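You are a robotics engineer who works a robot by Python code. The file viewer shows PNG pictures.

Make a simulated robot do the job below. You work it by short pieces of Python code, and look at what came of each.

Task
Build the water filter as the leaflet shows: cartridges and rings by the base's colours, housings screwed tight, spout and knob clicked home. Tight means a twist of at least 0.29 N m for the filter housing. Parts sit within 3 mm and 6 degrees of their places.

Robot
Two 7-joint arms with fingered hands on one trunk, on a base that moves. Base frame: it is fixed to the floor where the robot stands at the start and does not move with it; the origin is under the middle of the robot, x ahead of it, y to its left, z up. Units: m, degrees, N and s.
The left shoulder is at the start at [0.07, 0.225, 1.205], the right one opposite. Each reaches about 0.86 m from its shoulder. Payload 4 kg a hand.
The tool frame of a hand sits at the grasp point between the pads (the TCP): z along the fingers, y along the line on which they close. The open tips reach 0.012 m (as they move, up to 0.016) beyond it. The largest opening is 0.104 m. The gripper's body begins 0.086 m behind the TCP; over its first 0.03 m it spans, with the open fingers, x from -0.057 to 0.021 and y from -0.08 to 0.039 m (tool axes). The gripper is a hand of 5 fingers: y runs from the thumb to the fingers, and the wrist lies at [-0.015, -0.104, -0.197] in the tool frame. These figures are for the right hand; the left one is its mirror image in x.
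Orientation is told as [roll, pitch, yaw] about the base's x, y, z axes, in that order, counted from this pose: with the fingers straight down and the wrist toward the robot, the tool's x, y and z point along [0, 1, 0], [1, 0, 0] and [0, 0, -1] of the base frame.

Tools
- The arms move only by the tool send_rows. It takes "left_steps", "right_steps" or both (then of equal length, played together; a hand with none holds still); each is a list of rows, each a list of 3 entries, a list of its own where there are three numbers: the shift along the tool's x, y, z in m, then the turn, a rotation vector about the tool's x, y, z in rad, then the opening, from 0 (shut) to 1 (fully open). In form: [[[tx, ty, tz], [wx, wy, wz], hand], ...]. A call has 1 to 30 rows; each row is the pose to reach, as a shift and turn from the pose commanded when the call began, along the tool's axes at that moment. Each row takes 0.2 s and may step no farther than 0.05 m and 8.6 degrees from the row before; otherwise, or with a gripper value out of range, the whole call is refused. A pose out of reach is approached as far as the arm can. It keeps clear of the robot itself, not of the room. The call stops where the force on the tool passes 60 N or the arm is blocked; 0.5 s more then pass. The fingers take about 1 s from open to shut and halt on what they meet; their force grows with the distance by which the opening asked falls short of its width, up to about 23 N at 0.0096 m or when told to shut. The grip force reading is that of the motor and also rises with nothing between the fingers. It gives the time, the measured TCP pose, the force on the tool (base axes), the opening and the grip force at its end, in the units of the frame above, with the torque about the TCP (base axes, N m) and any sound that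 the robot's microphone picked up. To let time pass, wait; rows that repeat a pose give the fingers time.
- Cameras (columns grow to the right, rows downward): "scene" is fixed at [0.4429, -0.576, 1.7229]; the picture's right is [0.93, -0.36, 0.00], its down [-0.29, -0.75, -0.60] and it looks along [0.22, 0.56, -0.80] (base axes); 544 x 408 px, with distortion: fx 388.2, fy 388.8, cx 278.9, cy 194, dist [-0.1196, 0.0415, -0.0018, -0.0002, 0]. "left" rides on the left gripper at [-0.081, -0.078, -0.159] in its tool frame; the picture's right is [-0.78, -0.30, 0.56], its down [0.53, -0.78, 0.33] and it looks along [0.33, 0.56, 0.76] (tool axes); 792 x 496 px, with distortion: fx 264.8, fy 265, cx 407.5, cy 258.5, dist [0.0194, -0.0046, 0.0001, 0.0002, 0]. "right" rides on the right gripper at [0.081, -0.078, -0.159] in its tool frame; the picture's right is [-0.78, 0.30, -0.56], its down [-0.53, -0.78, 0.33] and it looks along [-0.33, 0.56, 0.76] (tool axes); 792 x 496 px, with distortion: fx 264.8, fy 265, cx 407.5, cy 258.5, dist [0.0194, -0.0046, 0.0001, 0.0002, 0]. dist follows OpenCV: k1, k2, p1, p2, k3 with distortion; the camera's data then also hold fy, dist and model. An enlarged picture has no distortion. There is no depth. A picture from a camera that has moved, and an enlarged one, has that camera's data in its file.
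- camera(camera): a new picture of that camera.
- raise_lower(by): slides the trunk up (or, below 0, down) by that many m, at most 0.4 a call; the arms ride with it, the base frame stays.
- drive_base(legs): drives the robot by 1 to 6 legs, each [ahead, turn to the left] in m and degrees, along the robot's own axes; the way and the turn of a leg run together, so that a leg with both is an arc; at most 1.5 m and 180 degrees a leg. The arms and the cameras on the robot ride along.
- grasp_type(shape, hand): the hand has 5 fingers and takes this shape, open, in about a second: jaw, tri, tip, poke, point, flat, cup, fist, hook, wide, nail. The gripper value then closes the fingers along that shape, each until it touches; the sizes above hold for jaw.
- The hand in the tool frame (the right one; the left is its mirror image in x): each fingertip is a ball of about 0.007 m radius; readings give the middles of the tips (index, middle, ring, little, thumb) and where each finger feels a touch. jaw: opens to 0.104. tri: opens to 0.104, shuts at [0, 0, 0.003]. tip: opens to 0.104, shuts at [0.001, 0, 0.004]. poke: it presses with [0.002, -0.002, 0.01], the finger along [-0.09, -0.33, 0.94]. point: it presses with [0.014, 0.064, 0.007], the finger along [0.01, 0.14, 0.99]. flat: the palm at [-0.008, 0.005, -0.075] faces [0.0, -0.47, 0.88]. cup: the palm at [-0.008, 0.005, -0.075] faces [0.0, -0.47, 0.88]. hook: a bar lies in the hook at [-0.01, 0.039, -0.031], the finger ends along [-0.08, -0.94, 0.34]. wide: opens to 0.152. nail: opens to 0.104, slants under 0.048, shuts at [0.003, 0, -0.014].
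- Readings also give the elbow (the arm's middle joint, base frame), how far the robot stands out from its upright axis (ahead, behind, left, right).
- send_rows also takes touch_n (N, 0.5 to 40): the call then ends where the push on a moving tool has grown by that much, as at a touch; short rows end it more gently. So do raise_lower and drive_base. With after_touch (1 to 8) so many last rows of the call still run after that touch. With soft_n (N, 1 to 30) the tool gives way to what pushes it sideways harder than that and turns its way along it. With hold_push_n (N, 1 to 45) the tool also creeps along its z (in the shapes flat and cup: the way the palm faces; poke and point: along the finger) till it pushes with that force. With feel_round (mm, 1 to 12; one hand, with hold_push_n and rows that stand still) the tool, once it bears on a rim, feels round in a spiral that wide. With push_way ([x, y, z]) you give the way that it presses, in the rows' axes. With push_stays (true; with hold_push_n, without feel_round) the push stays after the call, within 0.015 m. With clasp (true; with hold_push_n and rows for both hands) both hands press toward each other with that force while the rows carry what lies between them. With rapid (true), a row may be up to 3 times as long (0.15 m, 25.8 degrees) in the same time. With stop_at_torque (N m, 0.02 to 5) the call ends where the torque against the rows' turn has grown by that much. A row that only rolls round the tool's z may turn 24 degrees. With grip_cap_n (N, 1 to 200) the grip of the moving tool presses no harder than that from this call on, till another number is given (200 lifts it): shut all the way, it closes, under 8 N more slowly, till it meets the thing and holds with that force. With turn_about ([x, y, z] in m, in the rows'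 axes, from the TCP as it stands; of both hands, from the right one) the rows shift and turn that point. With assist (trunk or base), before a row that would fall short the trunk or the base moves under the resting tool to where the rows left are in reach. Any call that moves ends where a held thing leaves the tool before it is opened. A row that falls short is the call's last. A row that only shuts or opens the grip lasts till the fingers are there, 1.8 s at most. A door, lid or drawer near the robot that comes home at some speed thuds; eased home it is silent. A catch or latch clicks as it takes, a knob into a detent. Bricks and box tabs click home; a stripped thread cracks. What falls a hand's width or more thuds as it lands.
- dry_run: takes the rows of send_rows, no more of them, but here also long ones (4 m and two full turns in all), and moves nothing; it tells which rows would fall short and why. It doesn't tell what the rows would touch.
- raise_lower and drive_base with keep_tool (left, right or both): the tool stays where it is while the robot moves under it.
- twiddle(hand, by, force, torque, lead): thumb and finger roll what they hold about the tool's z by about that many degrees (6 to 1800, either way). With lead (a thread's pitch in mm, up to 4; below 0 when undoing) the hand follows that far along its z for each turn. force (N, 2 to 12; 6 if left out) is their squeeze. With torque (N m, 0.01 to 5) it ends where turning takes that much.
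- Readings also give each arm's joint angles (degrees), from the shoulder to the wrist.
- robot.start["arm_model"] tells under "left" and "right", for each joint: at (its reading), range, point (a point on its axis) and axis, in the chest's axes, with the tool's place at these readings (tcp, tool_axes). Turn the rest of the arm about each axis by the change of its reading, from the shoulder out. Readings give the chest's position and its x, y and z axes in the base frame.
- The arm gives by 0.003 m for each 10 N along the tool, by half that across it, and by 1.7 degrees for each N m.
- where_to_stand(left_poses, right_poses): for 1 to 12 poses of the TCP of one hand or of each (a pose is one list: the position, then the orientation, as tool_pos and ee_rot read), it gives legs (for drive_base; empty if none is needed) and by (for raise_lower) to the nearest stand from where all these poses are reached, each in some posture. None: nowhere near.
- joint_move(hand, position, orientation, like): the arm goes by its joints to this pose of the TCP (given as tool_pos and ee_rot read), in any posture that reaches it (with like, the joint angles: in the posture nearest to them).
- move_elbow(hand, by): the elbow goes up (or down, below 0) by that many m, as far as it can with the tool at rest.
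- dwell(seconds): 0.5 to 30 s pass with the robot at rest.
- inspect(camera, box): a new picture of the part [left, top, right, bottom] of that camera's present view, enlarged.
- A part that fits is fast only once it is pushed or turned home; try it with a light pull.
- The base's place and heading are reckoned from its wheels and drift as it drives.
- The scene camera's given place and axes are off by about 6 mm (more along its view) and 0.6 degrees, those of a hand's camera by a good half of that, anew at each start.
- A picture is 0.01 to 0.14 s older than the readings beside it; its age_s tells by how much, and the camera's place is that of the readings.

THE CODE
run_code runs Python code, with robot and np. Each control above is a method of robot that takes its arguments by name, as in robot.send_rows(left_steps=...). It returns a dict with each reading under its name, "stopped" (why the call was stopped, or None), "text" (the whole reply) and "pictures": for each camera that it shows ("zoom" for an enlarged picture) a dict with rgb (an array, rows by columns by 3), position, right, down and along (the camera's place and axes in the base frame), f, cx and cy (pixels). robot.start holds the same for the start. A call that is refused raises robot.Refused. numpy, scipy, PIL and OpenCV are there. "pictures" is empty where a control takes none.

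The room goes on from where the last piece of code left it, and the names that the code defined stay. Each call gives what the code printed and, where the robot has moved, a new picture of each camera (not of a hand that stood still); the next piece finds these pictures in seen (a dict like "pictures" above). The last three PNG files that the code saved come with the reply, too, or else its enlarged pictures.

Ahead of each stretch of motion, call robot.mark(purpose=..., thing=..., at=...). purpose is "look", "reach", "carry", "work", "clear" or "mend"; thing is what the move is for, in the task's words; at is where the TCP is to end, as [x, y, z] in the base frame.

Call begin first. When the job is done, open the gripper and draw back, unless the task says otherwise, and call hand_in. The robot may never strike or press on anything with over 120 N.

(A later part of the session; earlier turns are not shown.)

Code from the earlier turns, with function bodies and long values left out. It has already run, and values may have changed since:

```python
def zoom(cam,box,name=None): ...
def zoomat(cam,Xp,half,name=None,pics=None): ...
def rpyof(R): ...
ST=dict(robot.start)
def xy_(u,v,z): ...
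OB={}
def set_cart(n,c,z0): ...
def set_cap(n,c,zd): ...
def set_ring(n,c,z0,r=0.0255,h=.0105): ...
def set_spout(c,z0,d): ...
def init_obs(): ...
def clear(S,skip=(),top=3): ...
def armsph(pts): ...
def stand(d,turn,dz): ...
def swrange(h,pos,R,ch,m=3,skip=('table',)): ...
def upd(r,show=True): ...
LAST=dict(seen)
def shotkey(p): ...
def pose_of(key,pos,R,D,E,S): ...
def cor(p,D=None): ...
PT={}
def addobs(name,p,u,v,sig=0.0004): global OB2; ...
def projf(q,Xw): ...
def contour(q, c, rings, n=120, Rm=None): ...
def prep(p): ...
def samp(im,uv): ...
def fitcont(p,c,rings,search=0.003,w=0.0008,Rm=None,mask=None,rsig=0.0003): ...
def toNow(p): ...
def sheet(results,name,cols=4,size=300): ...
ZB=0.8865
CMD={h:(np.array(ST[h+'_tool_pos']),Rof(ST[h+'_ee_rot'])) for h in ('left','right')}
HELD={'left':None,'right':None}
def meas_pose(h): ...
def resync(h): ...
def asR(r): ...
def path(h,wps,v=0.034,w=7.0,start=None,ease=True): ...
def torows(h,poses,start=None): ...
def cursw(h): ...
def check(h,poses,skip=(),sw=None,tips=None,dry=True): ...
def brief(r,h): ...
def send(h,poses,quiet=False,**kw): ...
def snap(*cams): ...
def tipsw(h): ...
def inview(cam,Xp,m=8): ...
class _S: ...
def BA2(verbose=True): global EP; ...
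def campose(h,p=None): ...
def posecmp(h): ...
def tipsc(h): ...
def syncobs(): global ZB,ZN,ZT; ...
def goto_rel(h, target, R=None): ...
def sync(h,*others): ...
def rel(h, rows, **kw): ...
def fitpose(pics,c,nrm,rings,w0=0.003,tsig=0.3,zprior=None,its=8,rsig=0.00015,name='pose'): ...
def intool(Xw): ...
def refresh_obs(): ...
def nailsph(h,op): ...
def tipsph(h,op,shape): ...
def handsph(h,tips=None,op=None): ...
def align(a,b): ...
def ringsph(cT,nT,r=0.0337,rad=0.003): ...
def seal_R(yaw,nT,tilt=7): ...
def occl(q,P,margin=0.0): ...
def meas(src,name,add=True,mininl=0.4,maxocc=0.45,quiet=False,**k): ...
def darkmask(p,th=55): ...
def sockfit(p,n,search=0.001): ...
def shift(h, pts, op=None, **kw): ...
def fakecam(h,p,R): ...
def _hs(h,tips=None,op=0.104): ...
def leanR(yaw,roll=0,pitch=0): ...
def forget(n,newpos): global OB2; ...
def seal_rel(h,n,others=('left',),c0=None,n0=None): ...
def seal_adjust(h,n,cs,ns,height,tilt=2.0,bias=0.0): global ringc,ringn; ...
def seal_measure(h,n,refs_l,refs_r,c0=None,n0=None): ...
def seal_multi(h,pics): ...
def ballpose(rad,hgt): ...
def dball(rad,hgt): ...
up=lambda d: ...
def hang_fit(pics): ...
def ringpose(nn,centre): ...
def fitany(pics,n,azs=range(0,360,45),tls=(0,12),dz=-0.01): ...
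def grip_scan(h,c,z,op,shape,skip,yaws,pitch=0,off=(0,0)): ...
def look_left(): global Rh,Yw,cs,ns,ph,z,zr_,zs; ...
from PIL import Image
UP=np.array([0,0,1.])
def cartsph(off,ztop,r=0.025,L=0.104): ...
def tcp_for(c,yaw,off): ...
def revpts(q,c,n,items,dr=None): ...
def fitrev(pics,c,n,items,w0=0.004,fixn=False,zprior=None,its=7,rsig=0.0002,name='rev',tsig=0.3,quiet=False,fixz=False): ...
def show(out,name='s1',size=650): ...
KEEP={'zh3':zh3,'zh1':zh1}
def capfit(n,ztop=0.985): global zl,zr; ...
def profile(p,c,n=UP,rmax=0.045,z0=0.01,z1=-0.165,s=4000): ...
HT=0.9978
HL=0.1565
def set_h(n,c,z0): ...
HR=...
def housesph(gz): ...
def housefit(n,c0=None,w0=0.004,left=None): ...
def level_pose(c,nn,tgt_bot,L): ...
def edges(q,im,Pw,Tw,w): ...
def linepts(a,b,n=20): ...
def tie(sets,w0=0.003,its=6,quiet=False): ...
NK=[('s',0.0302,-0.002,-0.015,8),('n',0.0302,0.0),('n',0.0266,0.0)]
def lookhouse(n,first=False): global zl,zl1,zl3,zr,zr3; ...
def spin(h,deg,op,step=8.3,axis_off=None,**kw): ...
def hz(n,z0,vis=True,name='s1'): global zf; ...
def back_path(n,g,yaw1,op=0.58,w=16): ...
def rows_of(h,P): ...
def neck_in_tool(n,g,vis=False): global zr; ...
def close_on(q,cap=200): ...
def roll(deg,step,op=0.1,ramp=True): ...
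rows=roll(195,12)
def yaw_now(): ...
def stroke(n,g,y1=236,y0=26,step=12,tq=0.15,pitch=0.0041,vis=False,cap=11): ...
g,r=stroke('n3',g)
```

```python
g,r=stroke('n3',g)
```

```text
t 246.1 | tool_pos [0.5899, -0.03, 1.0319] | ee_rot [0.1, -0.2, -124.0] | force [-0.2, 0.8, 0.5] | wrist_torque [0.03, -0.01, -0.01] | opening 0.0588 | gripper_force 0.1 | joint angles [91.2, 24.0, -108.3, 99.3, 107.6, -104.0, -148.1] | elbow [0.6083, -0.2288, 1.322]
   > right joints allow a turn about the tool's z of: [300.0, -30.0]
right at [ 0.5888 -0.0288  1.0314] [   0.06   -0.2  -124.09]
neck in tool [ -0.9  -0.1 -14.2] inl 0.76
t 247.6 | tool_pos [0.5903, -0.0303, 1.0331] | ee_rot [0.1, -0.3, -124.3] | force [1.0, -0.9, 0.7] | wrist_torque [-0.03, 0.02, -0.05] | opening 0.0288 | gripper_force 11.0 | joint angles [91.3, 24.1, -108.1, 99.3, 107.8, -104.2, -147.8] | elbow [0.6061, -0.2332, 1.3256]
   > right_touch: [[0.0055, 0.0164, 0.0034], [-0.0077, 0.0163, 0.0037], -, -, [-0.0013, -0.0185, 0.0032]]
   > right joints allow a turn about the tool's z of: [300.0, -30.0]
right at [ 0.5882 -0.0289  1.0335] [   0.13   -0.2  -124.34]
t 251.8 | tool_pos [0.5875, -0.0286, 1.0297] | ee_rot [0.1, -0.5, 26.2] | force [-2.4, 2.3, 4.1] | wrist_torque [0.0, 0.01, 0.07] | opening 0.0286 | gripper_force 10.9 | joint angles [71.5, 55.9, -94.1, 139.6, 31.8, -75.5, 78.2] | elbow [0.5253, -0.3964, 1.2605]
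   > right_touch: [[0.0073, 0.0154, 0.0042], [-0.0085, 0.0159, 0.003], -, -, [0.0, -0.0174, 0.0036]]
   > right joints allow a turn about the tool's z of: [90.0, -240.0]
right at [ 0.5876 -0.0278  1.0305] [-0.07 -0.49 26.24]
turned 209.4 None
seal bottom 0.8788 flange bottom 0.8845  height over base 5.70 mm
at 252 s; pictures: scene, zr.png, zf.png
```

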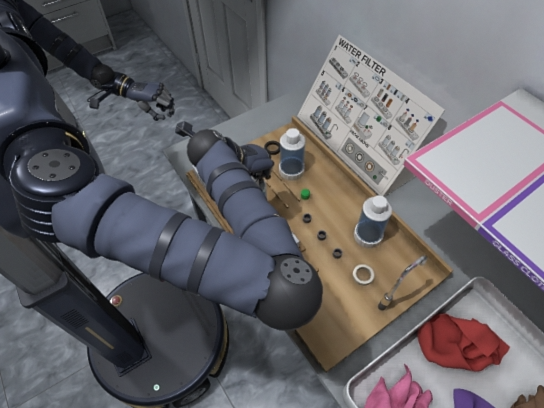

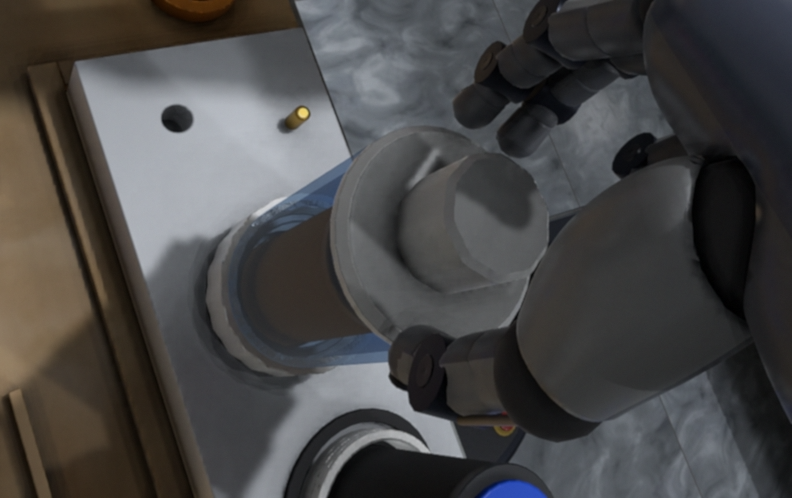

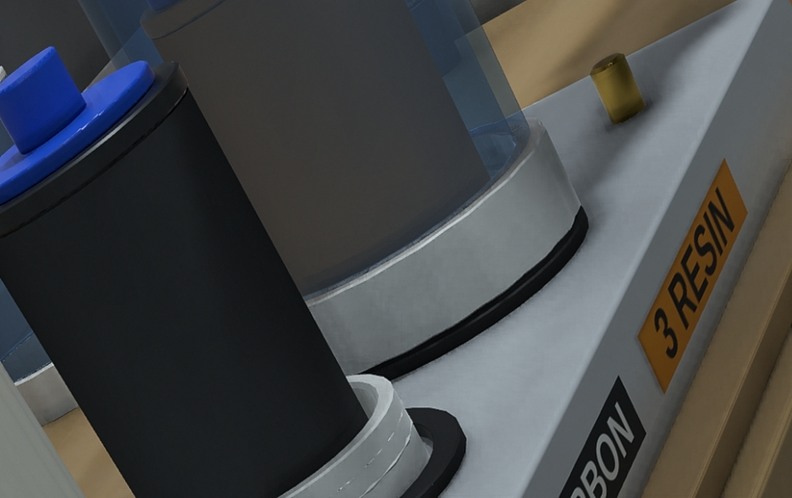

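```python
g,r=stroke('n3',g,step=9,tq=0.14,vis=True)
```

```text
t 257.3 | tool_pos [0.589, -0.0299, 1.0297] | ee_rot [-0.1, -0.7, -124.1] | force [-0.4, -0.5, -1.6] | wrist_torque [0.01, 0.04, 0.02] | opening 0.0611 | gripper_force 0.0 | joint angles [91.3, 23.5, -109.5, 98.6, 108.1, -103.2, -148.7] | elbow [0.6071, -0.2252, 1.326]
   > right joints allow a turn about the tool's z of: [150.0, -30.0]
right at [ 0.5864 -0.0304  1.0279] [  -0.3    -0.73 -123.98]
neck in tool [  0.1  -0.5 -15.2] inl 0.79
t 259.0 | tool_pos [0.588, -0.0301, 1.0307] | ee_rot [-0.2, -0.6, -124.1] | force [0.2, 0.2, -0.5] | wrist_torque [0.01, -0.04, 0.05] | opening 0.0299 | gripper_force 11.2 | joint angles [91.4, 23.6, -109.2, 98.7, 108.2, -103.4, -148.6] | elbow [0.6079, -0.2277, 1.3296]
   > right_touch: [[0.007, 0.0154, 0.0043], [-0.0077, 0.0159, 0.0028], -, -, [0.0013, -0.0179, 0.0027]]
   > right joints allow a turn about the tool's z of: [300.0, -30.0]
right at [ 0.587  -0.0299  1.0297] [  -0.36   -0.55 -124.07]
STOPPED: stopped in row 20 (right hand): the torque grew by the amount asked; the commanded pose is now the measured one
t 263.4 | tool_pos [0.5869, -0.0291, 1.029] | ee_rot [0.5, -0.1, 82.9] | force [-0.6, -0.1, -0.6] | wrist_torque [0.0, 0.02, 0.18] | opening 0.028 | gripper_force 10.9 | joint angles [85.8, 62.4, -105.5, 125.2, 82.5, -38.9, -8.1] | elbow [0.5096, -0.4191, 1.3076]
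   > right_touch: [[0.0073, 0.0159, 0.0039], [-0.0065, 0.0166, 0.0039], -, -, [-0.0003, -0.0177, 0.0029]]
   > right joints allow a turn about the tool's z of: [140.0, -190.0]
   > stopped in row 20 (right hand): the torque grew by the amount asked; the commanded pose is now the measured one
right at [ 0.5863 -0.0274  1.0279] [ 0.49  0.02 83.01]
turned 152.9 stopped in row 20 (right hand): the torque grew by the amount asked; the commanded pose is now the measured one
seal bottom 0.8787 flange bottom 0.8833  height over base 4.60 mm
at 263 s; pictures: scene, right, zr.png, zf.png, s1.png
```

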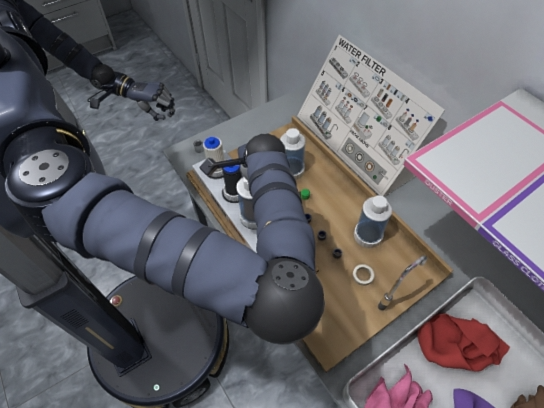

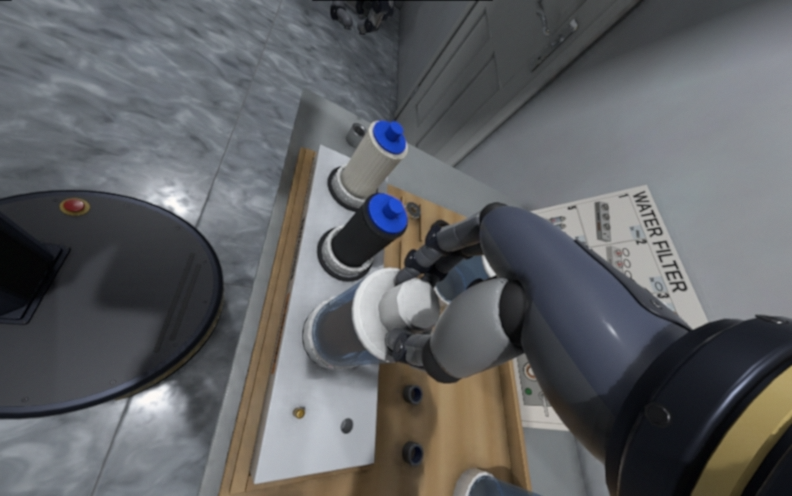

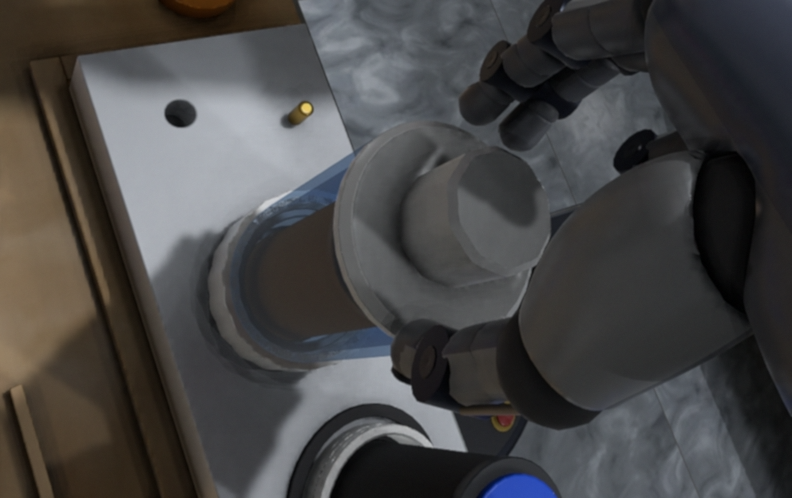

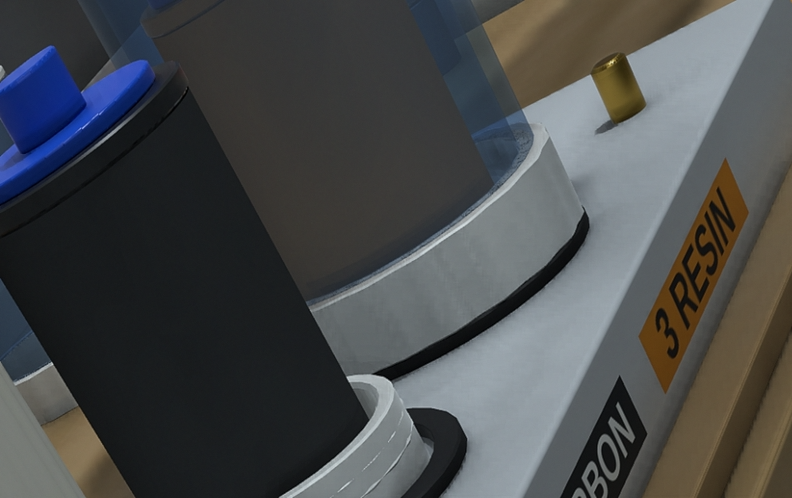

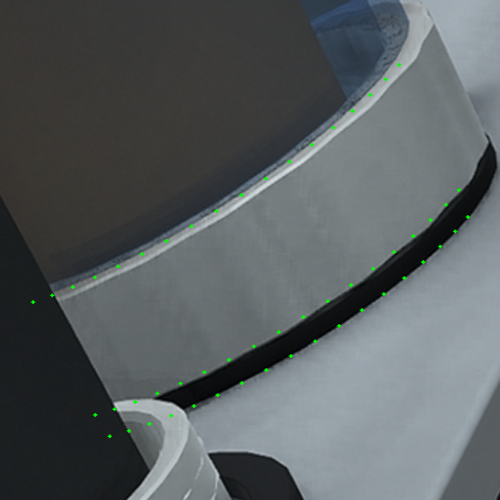

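```python
ya=yaw_now()
rows=[[[0,0,0],[0,0,0],0.0]]+roll(50,2,op=0.0,ramp=False)
r=rel('right',rows,grip_cap_n=200,stop_at_torque=0.2)
print('turned',ya-yaw_now(),ST['right_wrist_torque'],r['text'].count('crack'))
print([l for l in r['text'].split('\n') if 'sound' in l or 'heard' in l or 'click' in l])
```

```text
STOPPED: stopped in row 5 (right hand): the torque grew by the amount asked; the commanded pose is now the measured one
t 265.6 | tool_pos [0.5862, -0.0282, 1.0287] | ee_rot [0.5, 0.1, 77.0] | force [-0.3, -1.6, 0.3] | wrist_torque [-0.06, 0.03, 0.37] | opening 0.0248 | gripper_force 22.7 | joint angles [84.8, 62.9, -104.9, 127.3, 74.2, -39.2, 3.9] | elbow [0.5066, -0.4225, 1.3051]
   > right_touch: [[0.0075, 0.0157, 0.0032], [-0.0075, 0.0177, 0.0032], -, -, [-0.002, -0.0173, 0.0028]]
   > right joints allow a turn about the tool's z of: [140.0, -190.0]
   > stopped in row 5 (right hand): the torque grew by the amount asked; the commanded pose is now the measured one
right at [ 0.5857 -0.0287  1.0287] [ 0.5   0.07 76.94]
turned 6.066681654727645 [-0.06, 0.03, 0.37] 0
[]
at 266 s; pictures: scene, right
```

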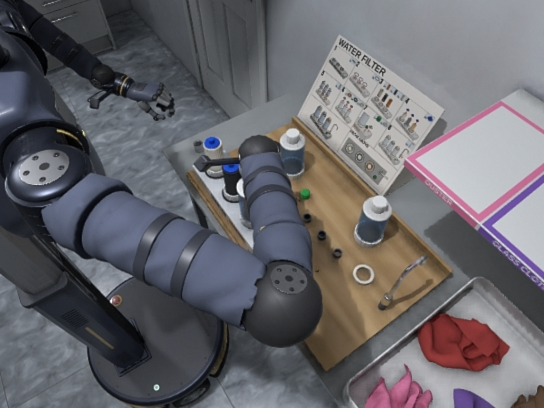

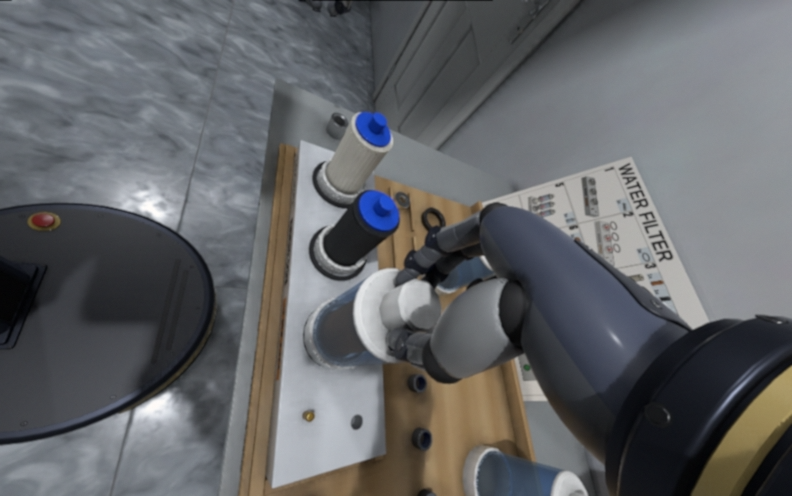

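```python
ya=yaw_now()
rows=roll(2.4,0.8,op=0.0,ramp=False)
r=rel('right',rows,stop_at_torque=0.15)
print('turned',ya-yaw_now(),ST['right_wrist_torque'])
print(r['text'][-700:])
g=hz('n3',0.8835,vis=False)
```

```text
t 266.5 | tool_pos [0.5861, -0.0282, 1.0287] | ee_rot [0.8, 0.2, 74.8] | force [-0.4, -0.6, 0.3] | wrist_torque [0.01, 0.02, 0.48] | opening 0.0248 | gripper_force 23.6 | joint angles [84.3, 63.0, -104.6, 128.1, 71.3, -39.7, 8.1] | elbow [0.5057, -0.4239, 1.3046]
   > right_touch: [[0.007, 0.016, 0.0033], [-0.0062, 0.017, 0.0036], -, -, [-0.0017, -0.0187, 0.0028]]
   > right joints allow a turn about the tool's z of: [140.0, -200.0]
right at [ 0.5865 -0.0284  1.0296] [ 0.53  0.2  74.86]
turned 2.0872578177080356 [0.01, 0.02, 0.48]
.6
right_shape: tri
right_fingertips: [[0.0089, 0.0193, 0.0034], [-0.0093, 0.0206, 0.004], [-0.0248, -0.0048, -0.0656], [-0.0374, -0.0062, -0.0695], [-0.0019, -0.023, 0.0026]]
right_touch: [[0.007, 0.016, 0.0033], [-0.0062, 0.017, 0.0036], -, -, [-0.0017, -0.0187, 0.0028]]
right_joint angles: [84.3, 63.0, -104.6, 128.1, 71.3, -39.7, 8.1]
right_elbow: [0.5057, -0.4239, 1.3046]
right joints allow a turn about the tool's z of: [140.0, -200.0]
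trunk travel left (down, up): [-0.821, 0.119]
robot x, y, heading: [0.1613, 0.0146, 13.1]
stands out: [0.471, 0.27, 0.621, 0.579]
chest position: [0.1612, 0.0169, 1.326]
chest axes: [[0.9738, 0.2273, 0.0001], [-0.2273, 0.9738, 0.0002], [0.0, -0.0002, 1.0]]
seal bottom 0.8794 flange bottom 0.8839  height over base 4.50 mm
at 266 s; pictures: scene, zf.png
```

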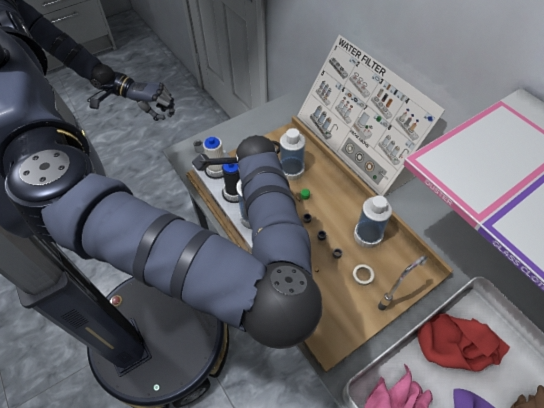

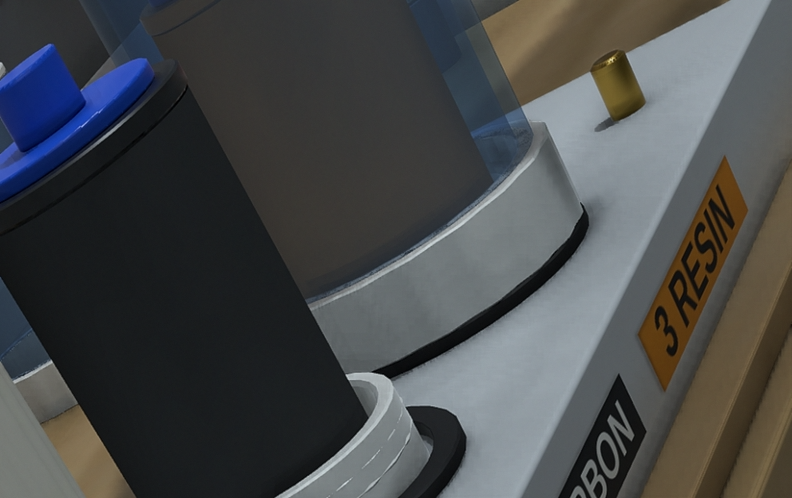

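```python
c=PT['n3']; dcam=np.array(cor(LAST['left'])['position'])-c; dcam[2]=0; dcam/=np.linalg.norm(dcam); side=np.cross(UP,dcam)
z=zoomat('left',c+side*0.025+dcam*0.02+[0,0,-0.014],0.018,'za')
z2=zoomat('left',PT['n2']+side*0.025+dcam*0.02+[0,0,-0.014],0.018,'zb')
Image.fromarray(profile(zf,np.array([c[0],c[1],0.880]),z0=0.035,z1=-0.015,s=9000)).save('prof.png')
```

```text
at 266 s; pictures: za.png, zb.png, prof.png
```

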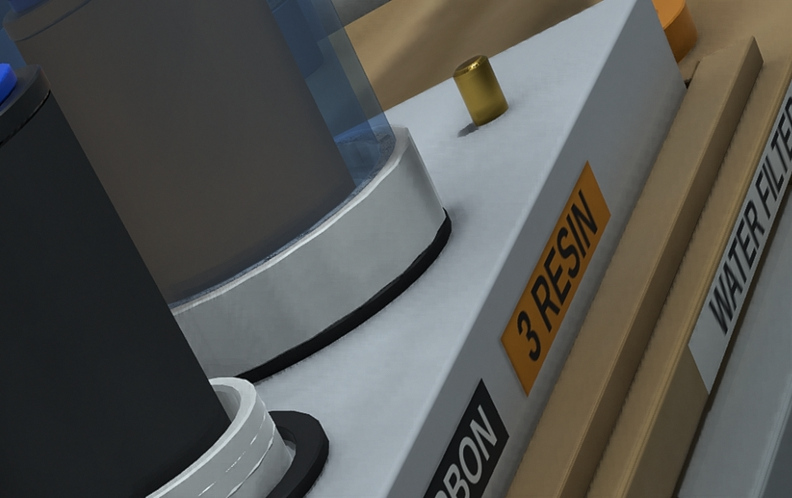

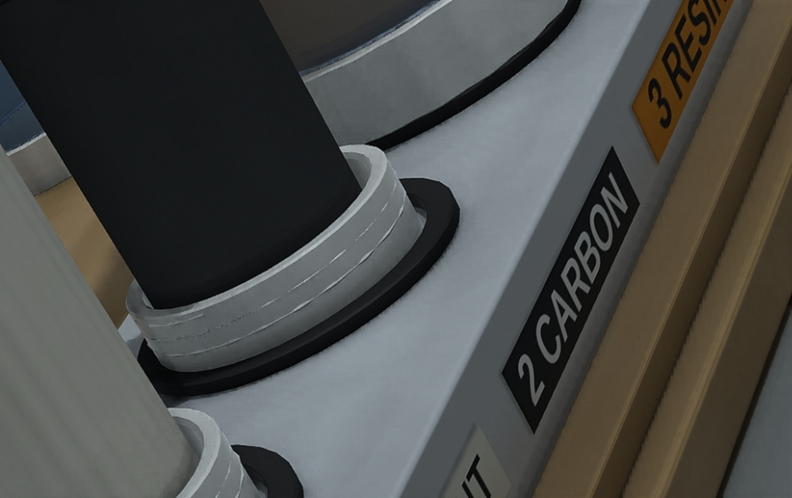

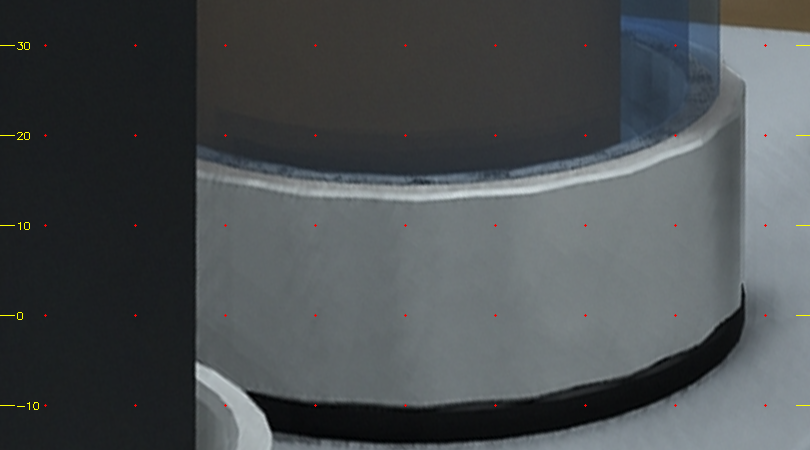

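```python
G3=0.0038; set_h('H3',PT['n3'],ZB+G3)
p0=CMD['right'][0].copy(); ch=PT['h2']
Pa=[(p0,CMD['right'][1],0.56)]
Pb=path('right',[([p0[0]+0.002,p0[1],1.063],73,0.56),([0.66,-0.055,1.07],45,0.56),([0.80,-0.125,1.045],2,0.56),([ch[0]-0.003,ch[1]+0.003,1.02],-8,0.56),([ch[0],ch[1],0.9865],-8,0.56)],v=0.034)
Pb=[(p,R,0.56) for p,R,o in Pb]
check('right',Pa+Pb,skip=())
```

```text
19 rows; clearance: [('hand', 'h2', 0.0041, 18, 39), ('hand', 'H3', 0.0042, 0, 39), ('hand', 'cap3', 0.0286, 0, 39), ('hand', 'orange', 0.0343, 0, 39), ('hand', 'shelf', 0.0363, 16, 2), ('arm', 'shelf', 0.0442, 17, 14)]
end q [ 78.  52. -97.  87.  46. -57.  74.]
dry: every row is in reach
right fingertips at the last pose, as now bent (base frame): [[0.875, -0.167, 0.981], [0.875, -0.185, 0.981], [0.848, -0.197, 1.05], [0.844, -0.208, 1.055], [0.832, -0.171, 0.982]]
at 266 s; pictures: scene
```

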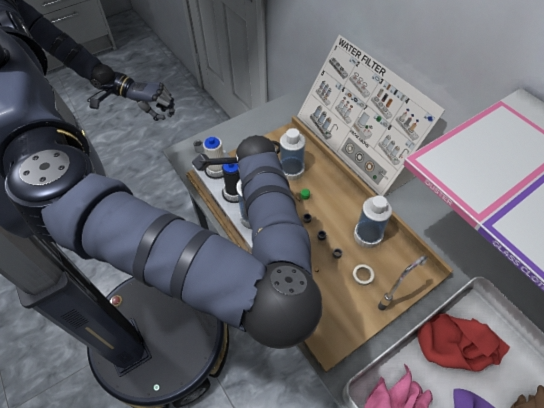

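```python
snap('scene','left')
pts=[xy_(0.742,-0.406,1.195),xy_(0.742,-0.406,1.23),xy_(0.742,-0.5,1.195),xy_(0.742,-0.5,1.23),xy_(0.85,-0.406,1.195),xy_(0.85,-0.406,1.23)]
o=[]
for cam in ('scene','left'):
    z=zoomat(cam,pts[0],0.12,'z_'+cam)
    o.append(('',dict(p=z,uv=projf(cor(z),np.array(pts)),inl=np.ones(6,bool))))
show(o,'s1',600)
```

```text
at 266 s; pictures: z_scene.png, z_left.png, s1.png
```

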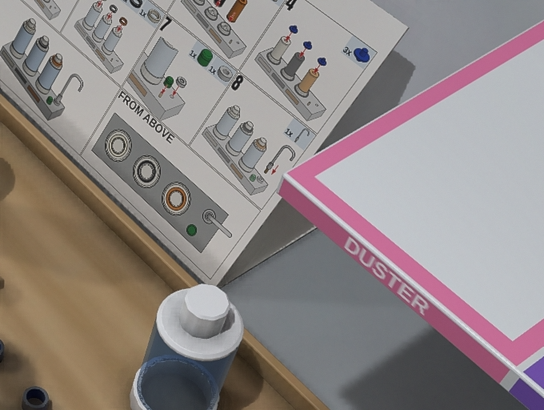

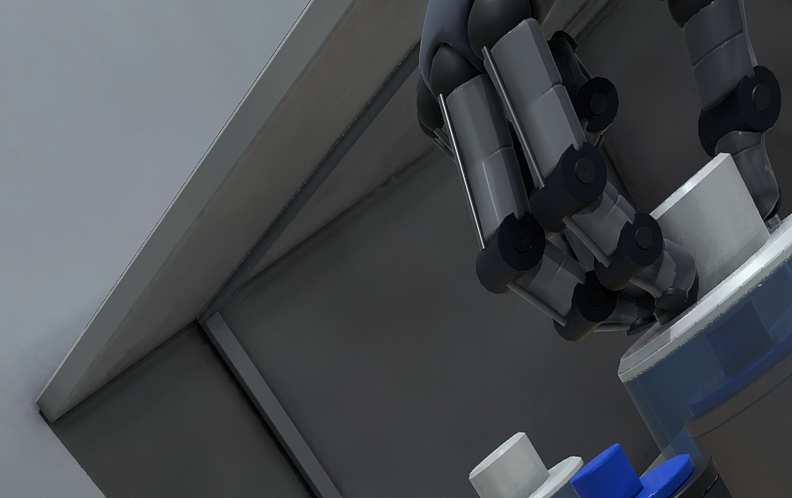

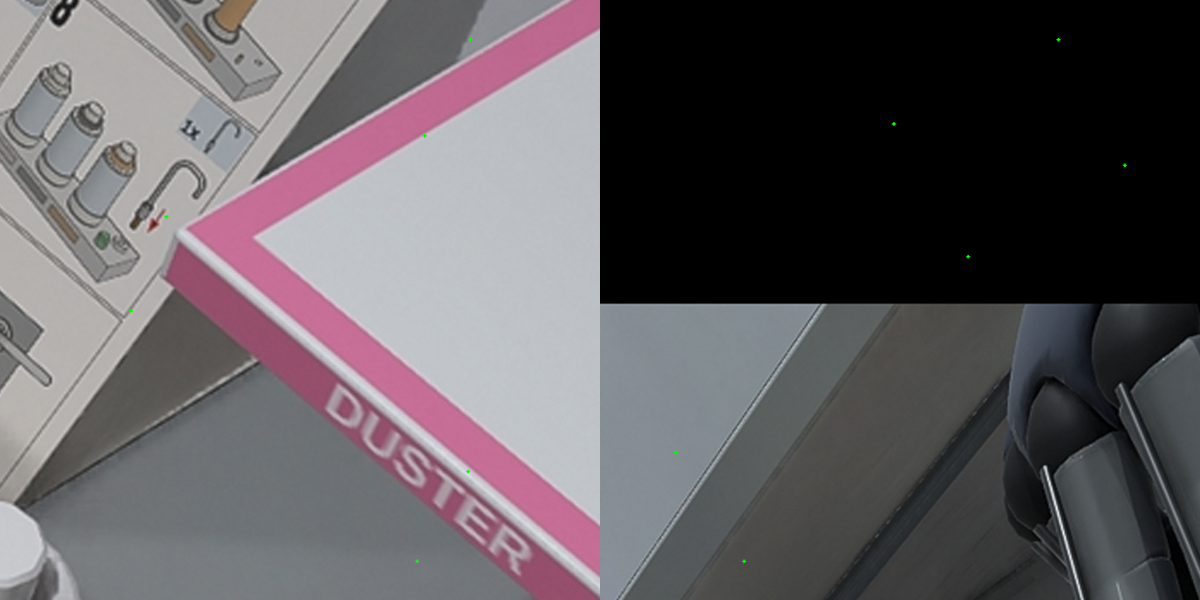

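```python
robot.mark(purpose='clear',thing='housing on socket 3',at=[float(p0[0]),float(p0[1]),1.063])
send('right',Pa,quiet=True)
robot.mark(purpose='reach',thing='housing for socket 2',at=[float(ch[0]),float(ch[1]),0.986])
r=send('right',Pb)
sync('right','left')
zr=zoomat('right',ch-[0,0,0.06],0.09,'zr')
cc,nn,out=fitrev([zr],ch,UP,HR,0.003,fixn=True,zprior=(HT,0.0003))
pos,R=campose('right'); q=R.T@(cc-pos); print(q)
g3=hz('n3',0.8835,vis=False)
```

```text
t 272.2 | tool_pos [0.8553, -0.1724, 0.9825] | ee_rot [0.2, 0.2, -8.6] | force [0.7, 0.0, 0.6] | wrist_torque [0.01, 0.01, 0.01] | opening 0.0578 | gripper_force 0.0 | joint angles [77.8, 52.5, -98.0, 86.6, 46.0, -56.1, 74.5] | elbow [0.5398, -0.3792, 1.2804]
   > right joints allow a turn about the tool's z of: [110.0, -40.0]
   cmd [ 0.8562 -0.169   0.9865] [ 0.  0. -8.]
right at [ 0.8557 -0.1723  0.9814] [ 0.18  0.05 -8.56]
rev c [ 0.8561 -0.1688  0.9973] n [0. 0. 1.] tilt 0.0 inl [np.float64(0.71)] dr [[0.11, 0.22, 0.23, -0.08, -0.43, 0.0]]
[ 0.0035 -0.0001 -0.016 ]
seal bottom 0.8793 flange bottom 0.8841  height over base 4.84 mm
at 272 s; pictures: scene, right, zr.png, zf.png
```

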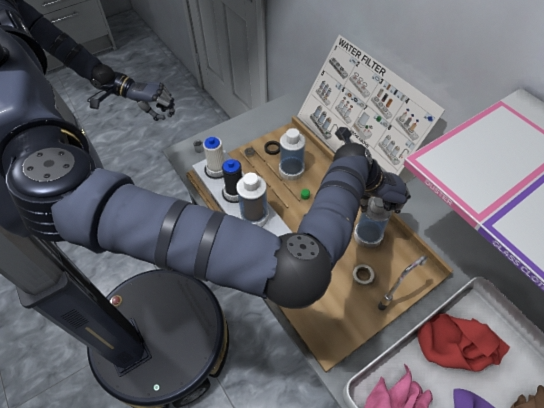

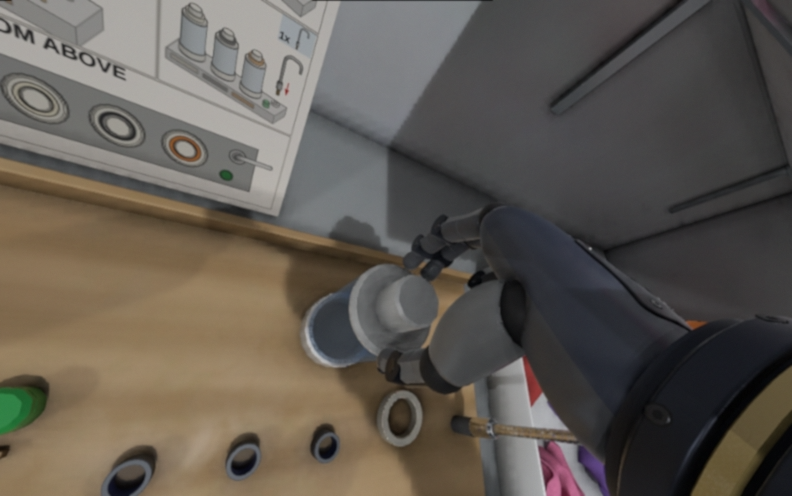

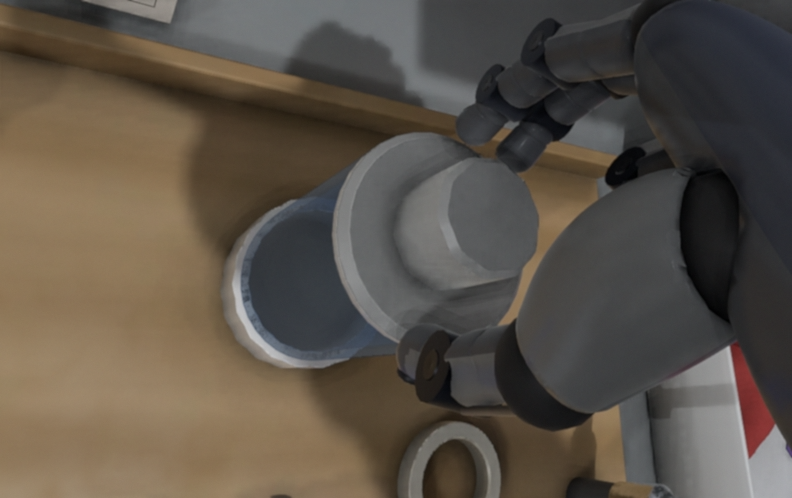

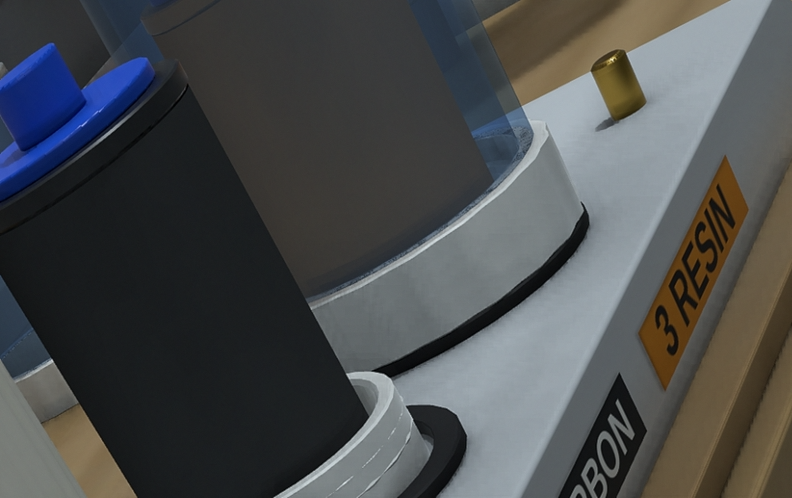

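```python
KEEP['above']=zoom('right',[0,20,320,220],'za')
KEEP['spoutB']=zoomat('right',[0.80,-0.354,0.90],0.07,'zs')
KEEP['wringA']=zoomat('right',PT['wring'],0.04,'zw')
r=close_on(q,20)
zr=zoomat('right',ch-[0,0,0.06],0.09,None)
cc,nn,out=fitrev([zr],ch,UP,HR,0.002,zprior=(HT,0.0003),tsig=0.05)
pos,R=campose('right'); print(R.T@(cc-pos),R.T@nn)
```

```text
t 273.8 | tool_pos [0.8569, -0.1691, 0.9862] | ee_rot [0.2, 0.2, -8.5] | force [0.2, 0.3, 0.2] | wrist_torque [0.02, -0.01, -0.04] | opening 0.0278 | gripper_force 19.9 | joint angles [78.0, 52.2, -97.9, 86.6, 46.2, -56.5, 74.3] | elbow [0.5449, -0.3764, 1.2841]
   > right_touch: [[0.0073, 0.016, 0.0038], [-0.0076, 0.0161, 0.0039], -, -, [0.0003, -0.0168, 0.0033]]
   > right joints allow a turn about the tool's z of: [110.0, -40.0]
right at [ 0.8561 -0.1686  0.9851] [ 0.08  0.12 -8.41]
rev c [ 0.8559 -0.1687  0.998 ] n [-0.0018 -0.0025  1.    ] tilt 0.2 inl [np.float64(0.85)] dr [[0.07, 0.34, 0.02, -0.03, -0.15, 0.1]]
[-0.0001 -0.0002 -0.0129] [-0.0013 -0.0035 -1.    ]
at 274 s; pictures: scene, right, za.png, zs.png, zw.png
```

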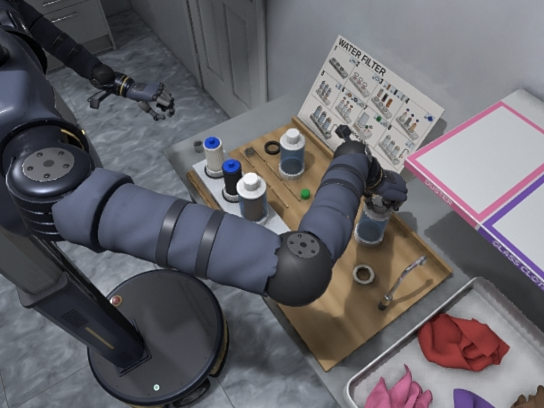

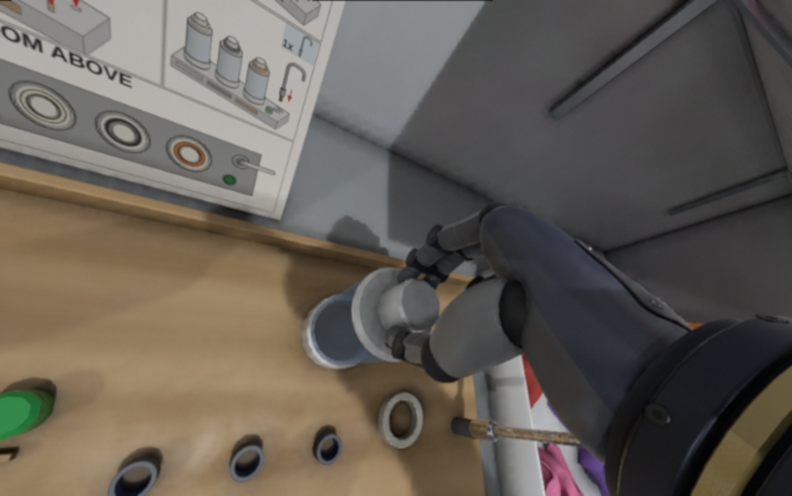

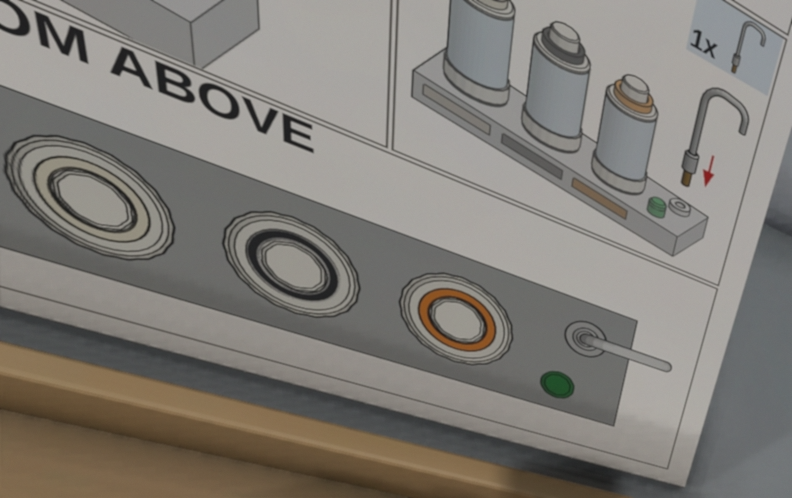

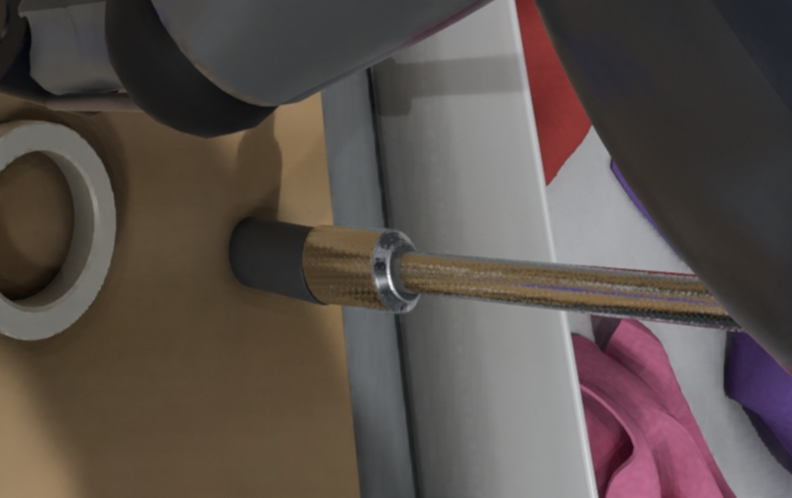

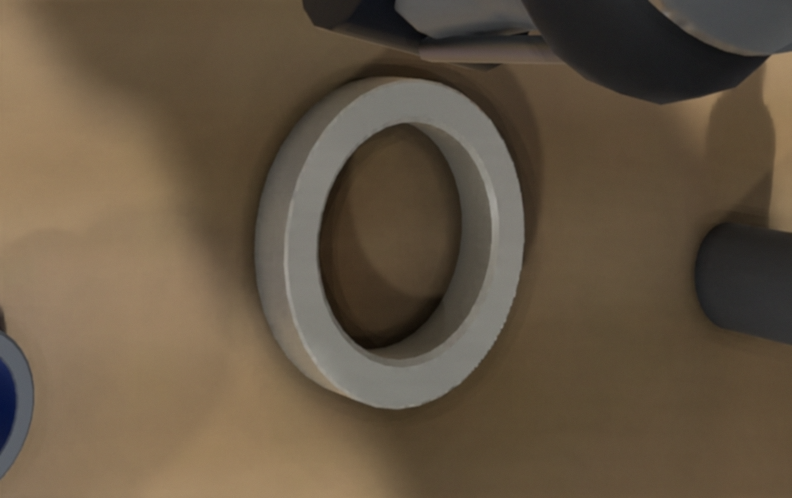

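```python
gz=-0.013; HELD['right']=housesph(gz); n2=PT['n2']
p0=CMD['right'][0].copy(); zh=1.0035+0.012+gz+HL
P=path('right',[([p0[0]-0.004,p0[1]+0.004,1.015],-8,0.1),([0.78,-0.075,1.08],18,0.1),([0.68,0.03,1.16],80,0.1),([n2[0]+0.03,n2[1]+0.002,1.168],140,0.1),([n2[0],n2[1],zh],158,0.1)],v=0.03,w=7.2)
check('right',P,skip=('h2',))
```

```text
27 rows; clearance: [('held', 'table', 0.0079, 0, 8), ('held', 'cap2', 0.0135, 26, 3), ('held', 'H3', 0.0287, 26, 15), ('held', 'black', 0.0318, 26, 14), ('hand', 'shelf', 0.0407, 0, 1), ('arm', 'shelf', 0.0455, 0, 14)]
end q [100.  29. -98.  98. 135. -79. -82.]
dry: every row is in reach
right fingertips at the last pose, as now bent (base frame): [[0.544, 0.07, 1.157], [0.55, 0.088, 1.157], [0.582, 0.091, 1.222], [0.587, 0.101, 1.228], [0.586, 0.061, 1.158]]
at 274 s; pictures: scene
```

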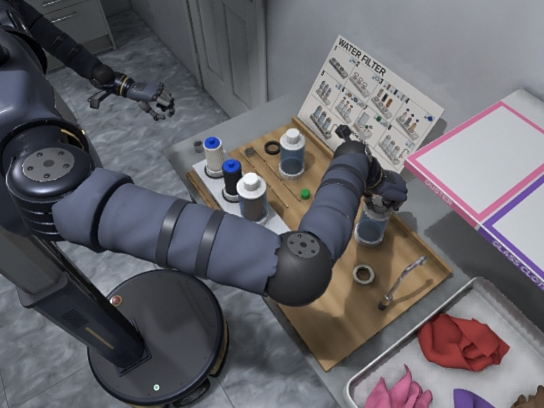

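```python
robot.mark(purpose='carry',thing='housing for socket 2',at=[float(n2[0]),float(n2[1]),1.04])
r=send('right',P)
OB.pop('h2',None)
sync('right','left')
zl1=zoomat('left',(PT['n1']+PT['n2'])/2+[0,0,-0.005],0.06,None)
tie([(zl1,[(PT['n1'],NK),(PT['n2'],NK)])])
zl=zoomat('left',[n2[0],n2[1],1.06],0.11,'zl'); zr=zoomat('right',[n2[0],n2[1],1.03],0.11,'zr')
zr3=zoomat('right',(PT['hole']+PT['stem'])/2,0.06,None)
cc,nn,bot=housefit('n2')
```

```text
t 279.5 | tool_pos [0.5647, 0.0701, 1.1616] | ee_rot [0.1, 0.0, 157.9] | force [0.2, -0.3, -1.9] | wrist_torque [-0.01, -0.01, -0.02] | opening 0.0278 | gripper_force 20.1 | joint angles [87.4, 28.8, -80.8, 97.5, 124.6, -88.5, -74.0] | elbow [0.6019, -0.2574, 1.3129]
   > right_touch: [[0.007, 0.0162, 0.0032], [-0.0091, 0.0164, 0.0031], -, -, [0.0001, -0.0179, 0.0027]]
   > right joints allow a turn about the tool's z of: [220.0, -120.0]
   cmd [0.5646 0.0691 1.159 ] [  0.   0. 158.]
right at [0.5641 0.0714 1.1615] [  0.1   -0.05 157.86]
tie [ 0.52 -0.4   0.2  -0.84 -0.69  0.34] [0.82, 0.72]
housing c [0.5646 0.0723 1.1734] n [0.0046 0.0025 1.    ] tilt 0.3 inl [np.float64(0.81), np.float64(0.63)] dr [[0.35, 0.07, -0.08, -0.08], [0.43, 0.39, 0.26, 0.28, 0.15, 0.04]]
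bottom [0.5639 0.0719 1.0169] d(mm) [ -0.7271   2.7894 116.9433] top d [-0.0007  3.1795] in tool [-0.001  -0.0002 -0.0119] [-0.0024 -0.0024 -1.    ]
at 280 s; pictures: scene, right, zl.png, zr.png, s1.png
```

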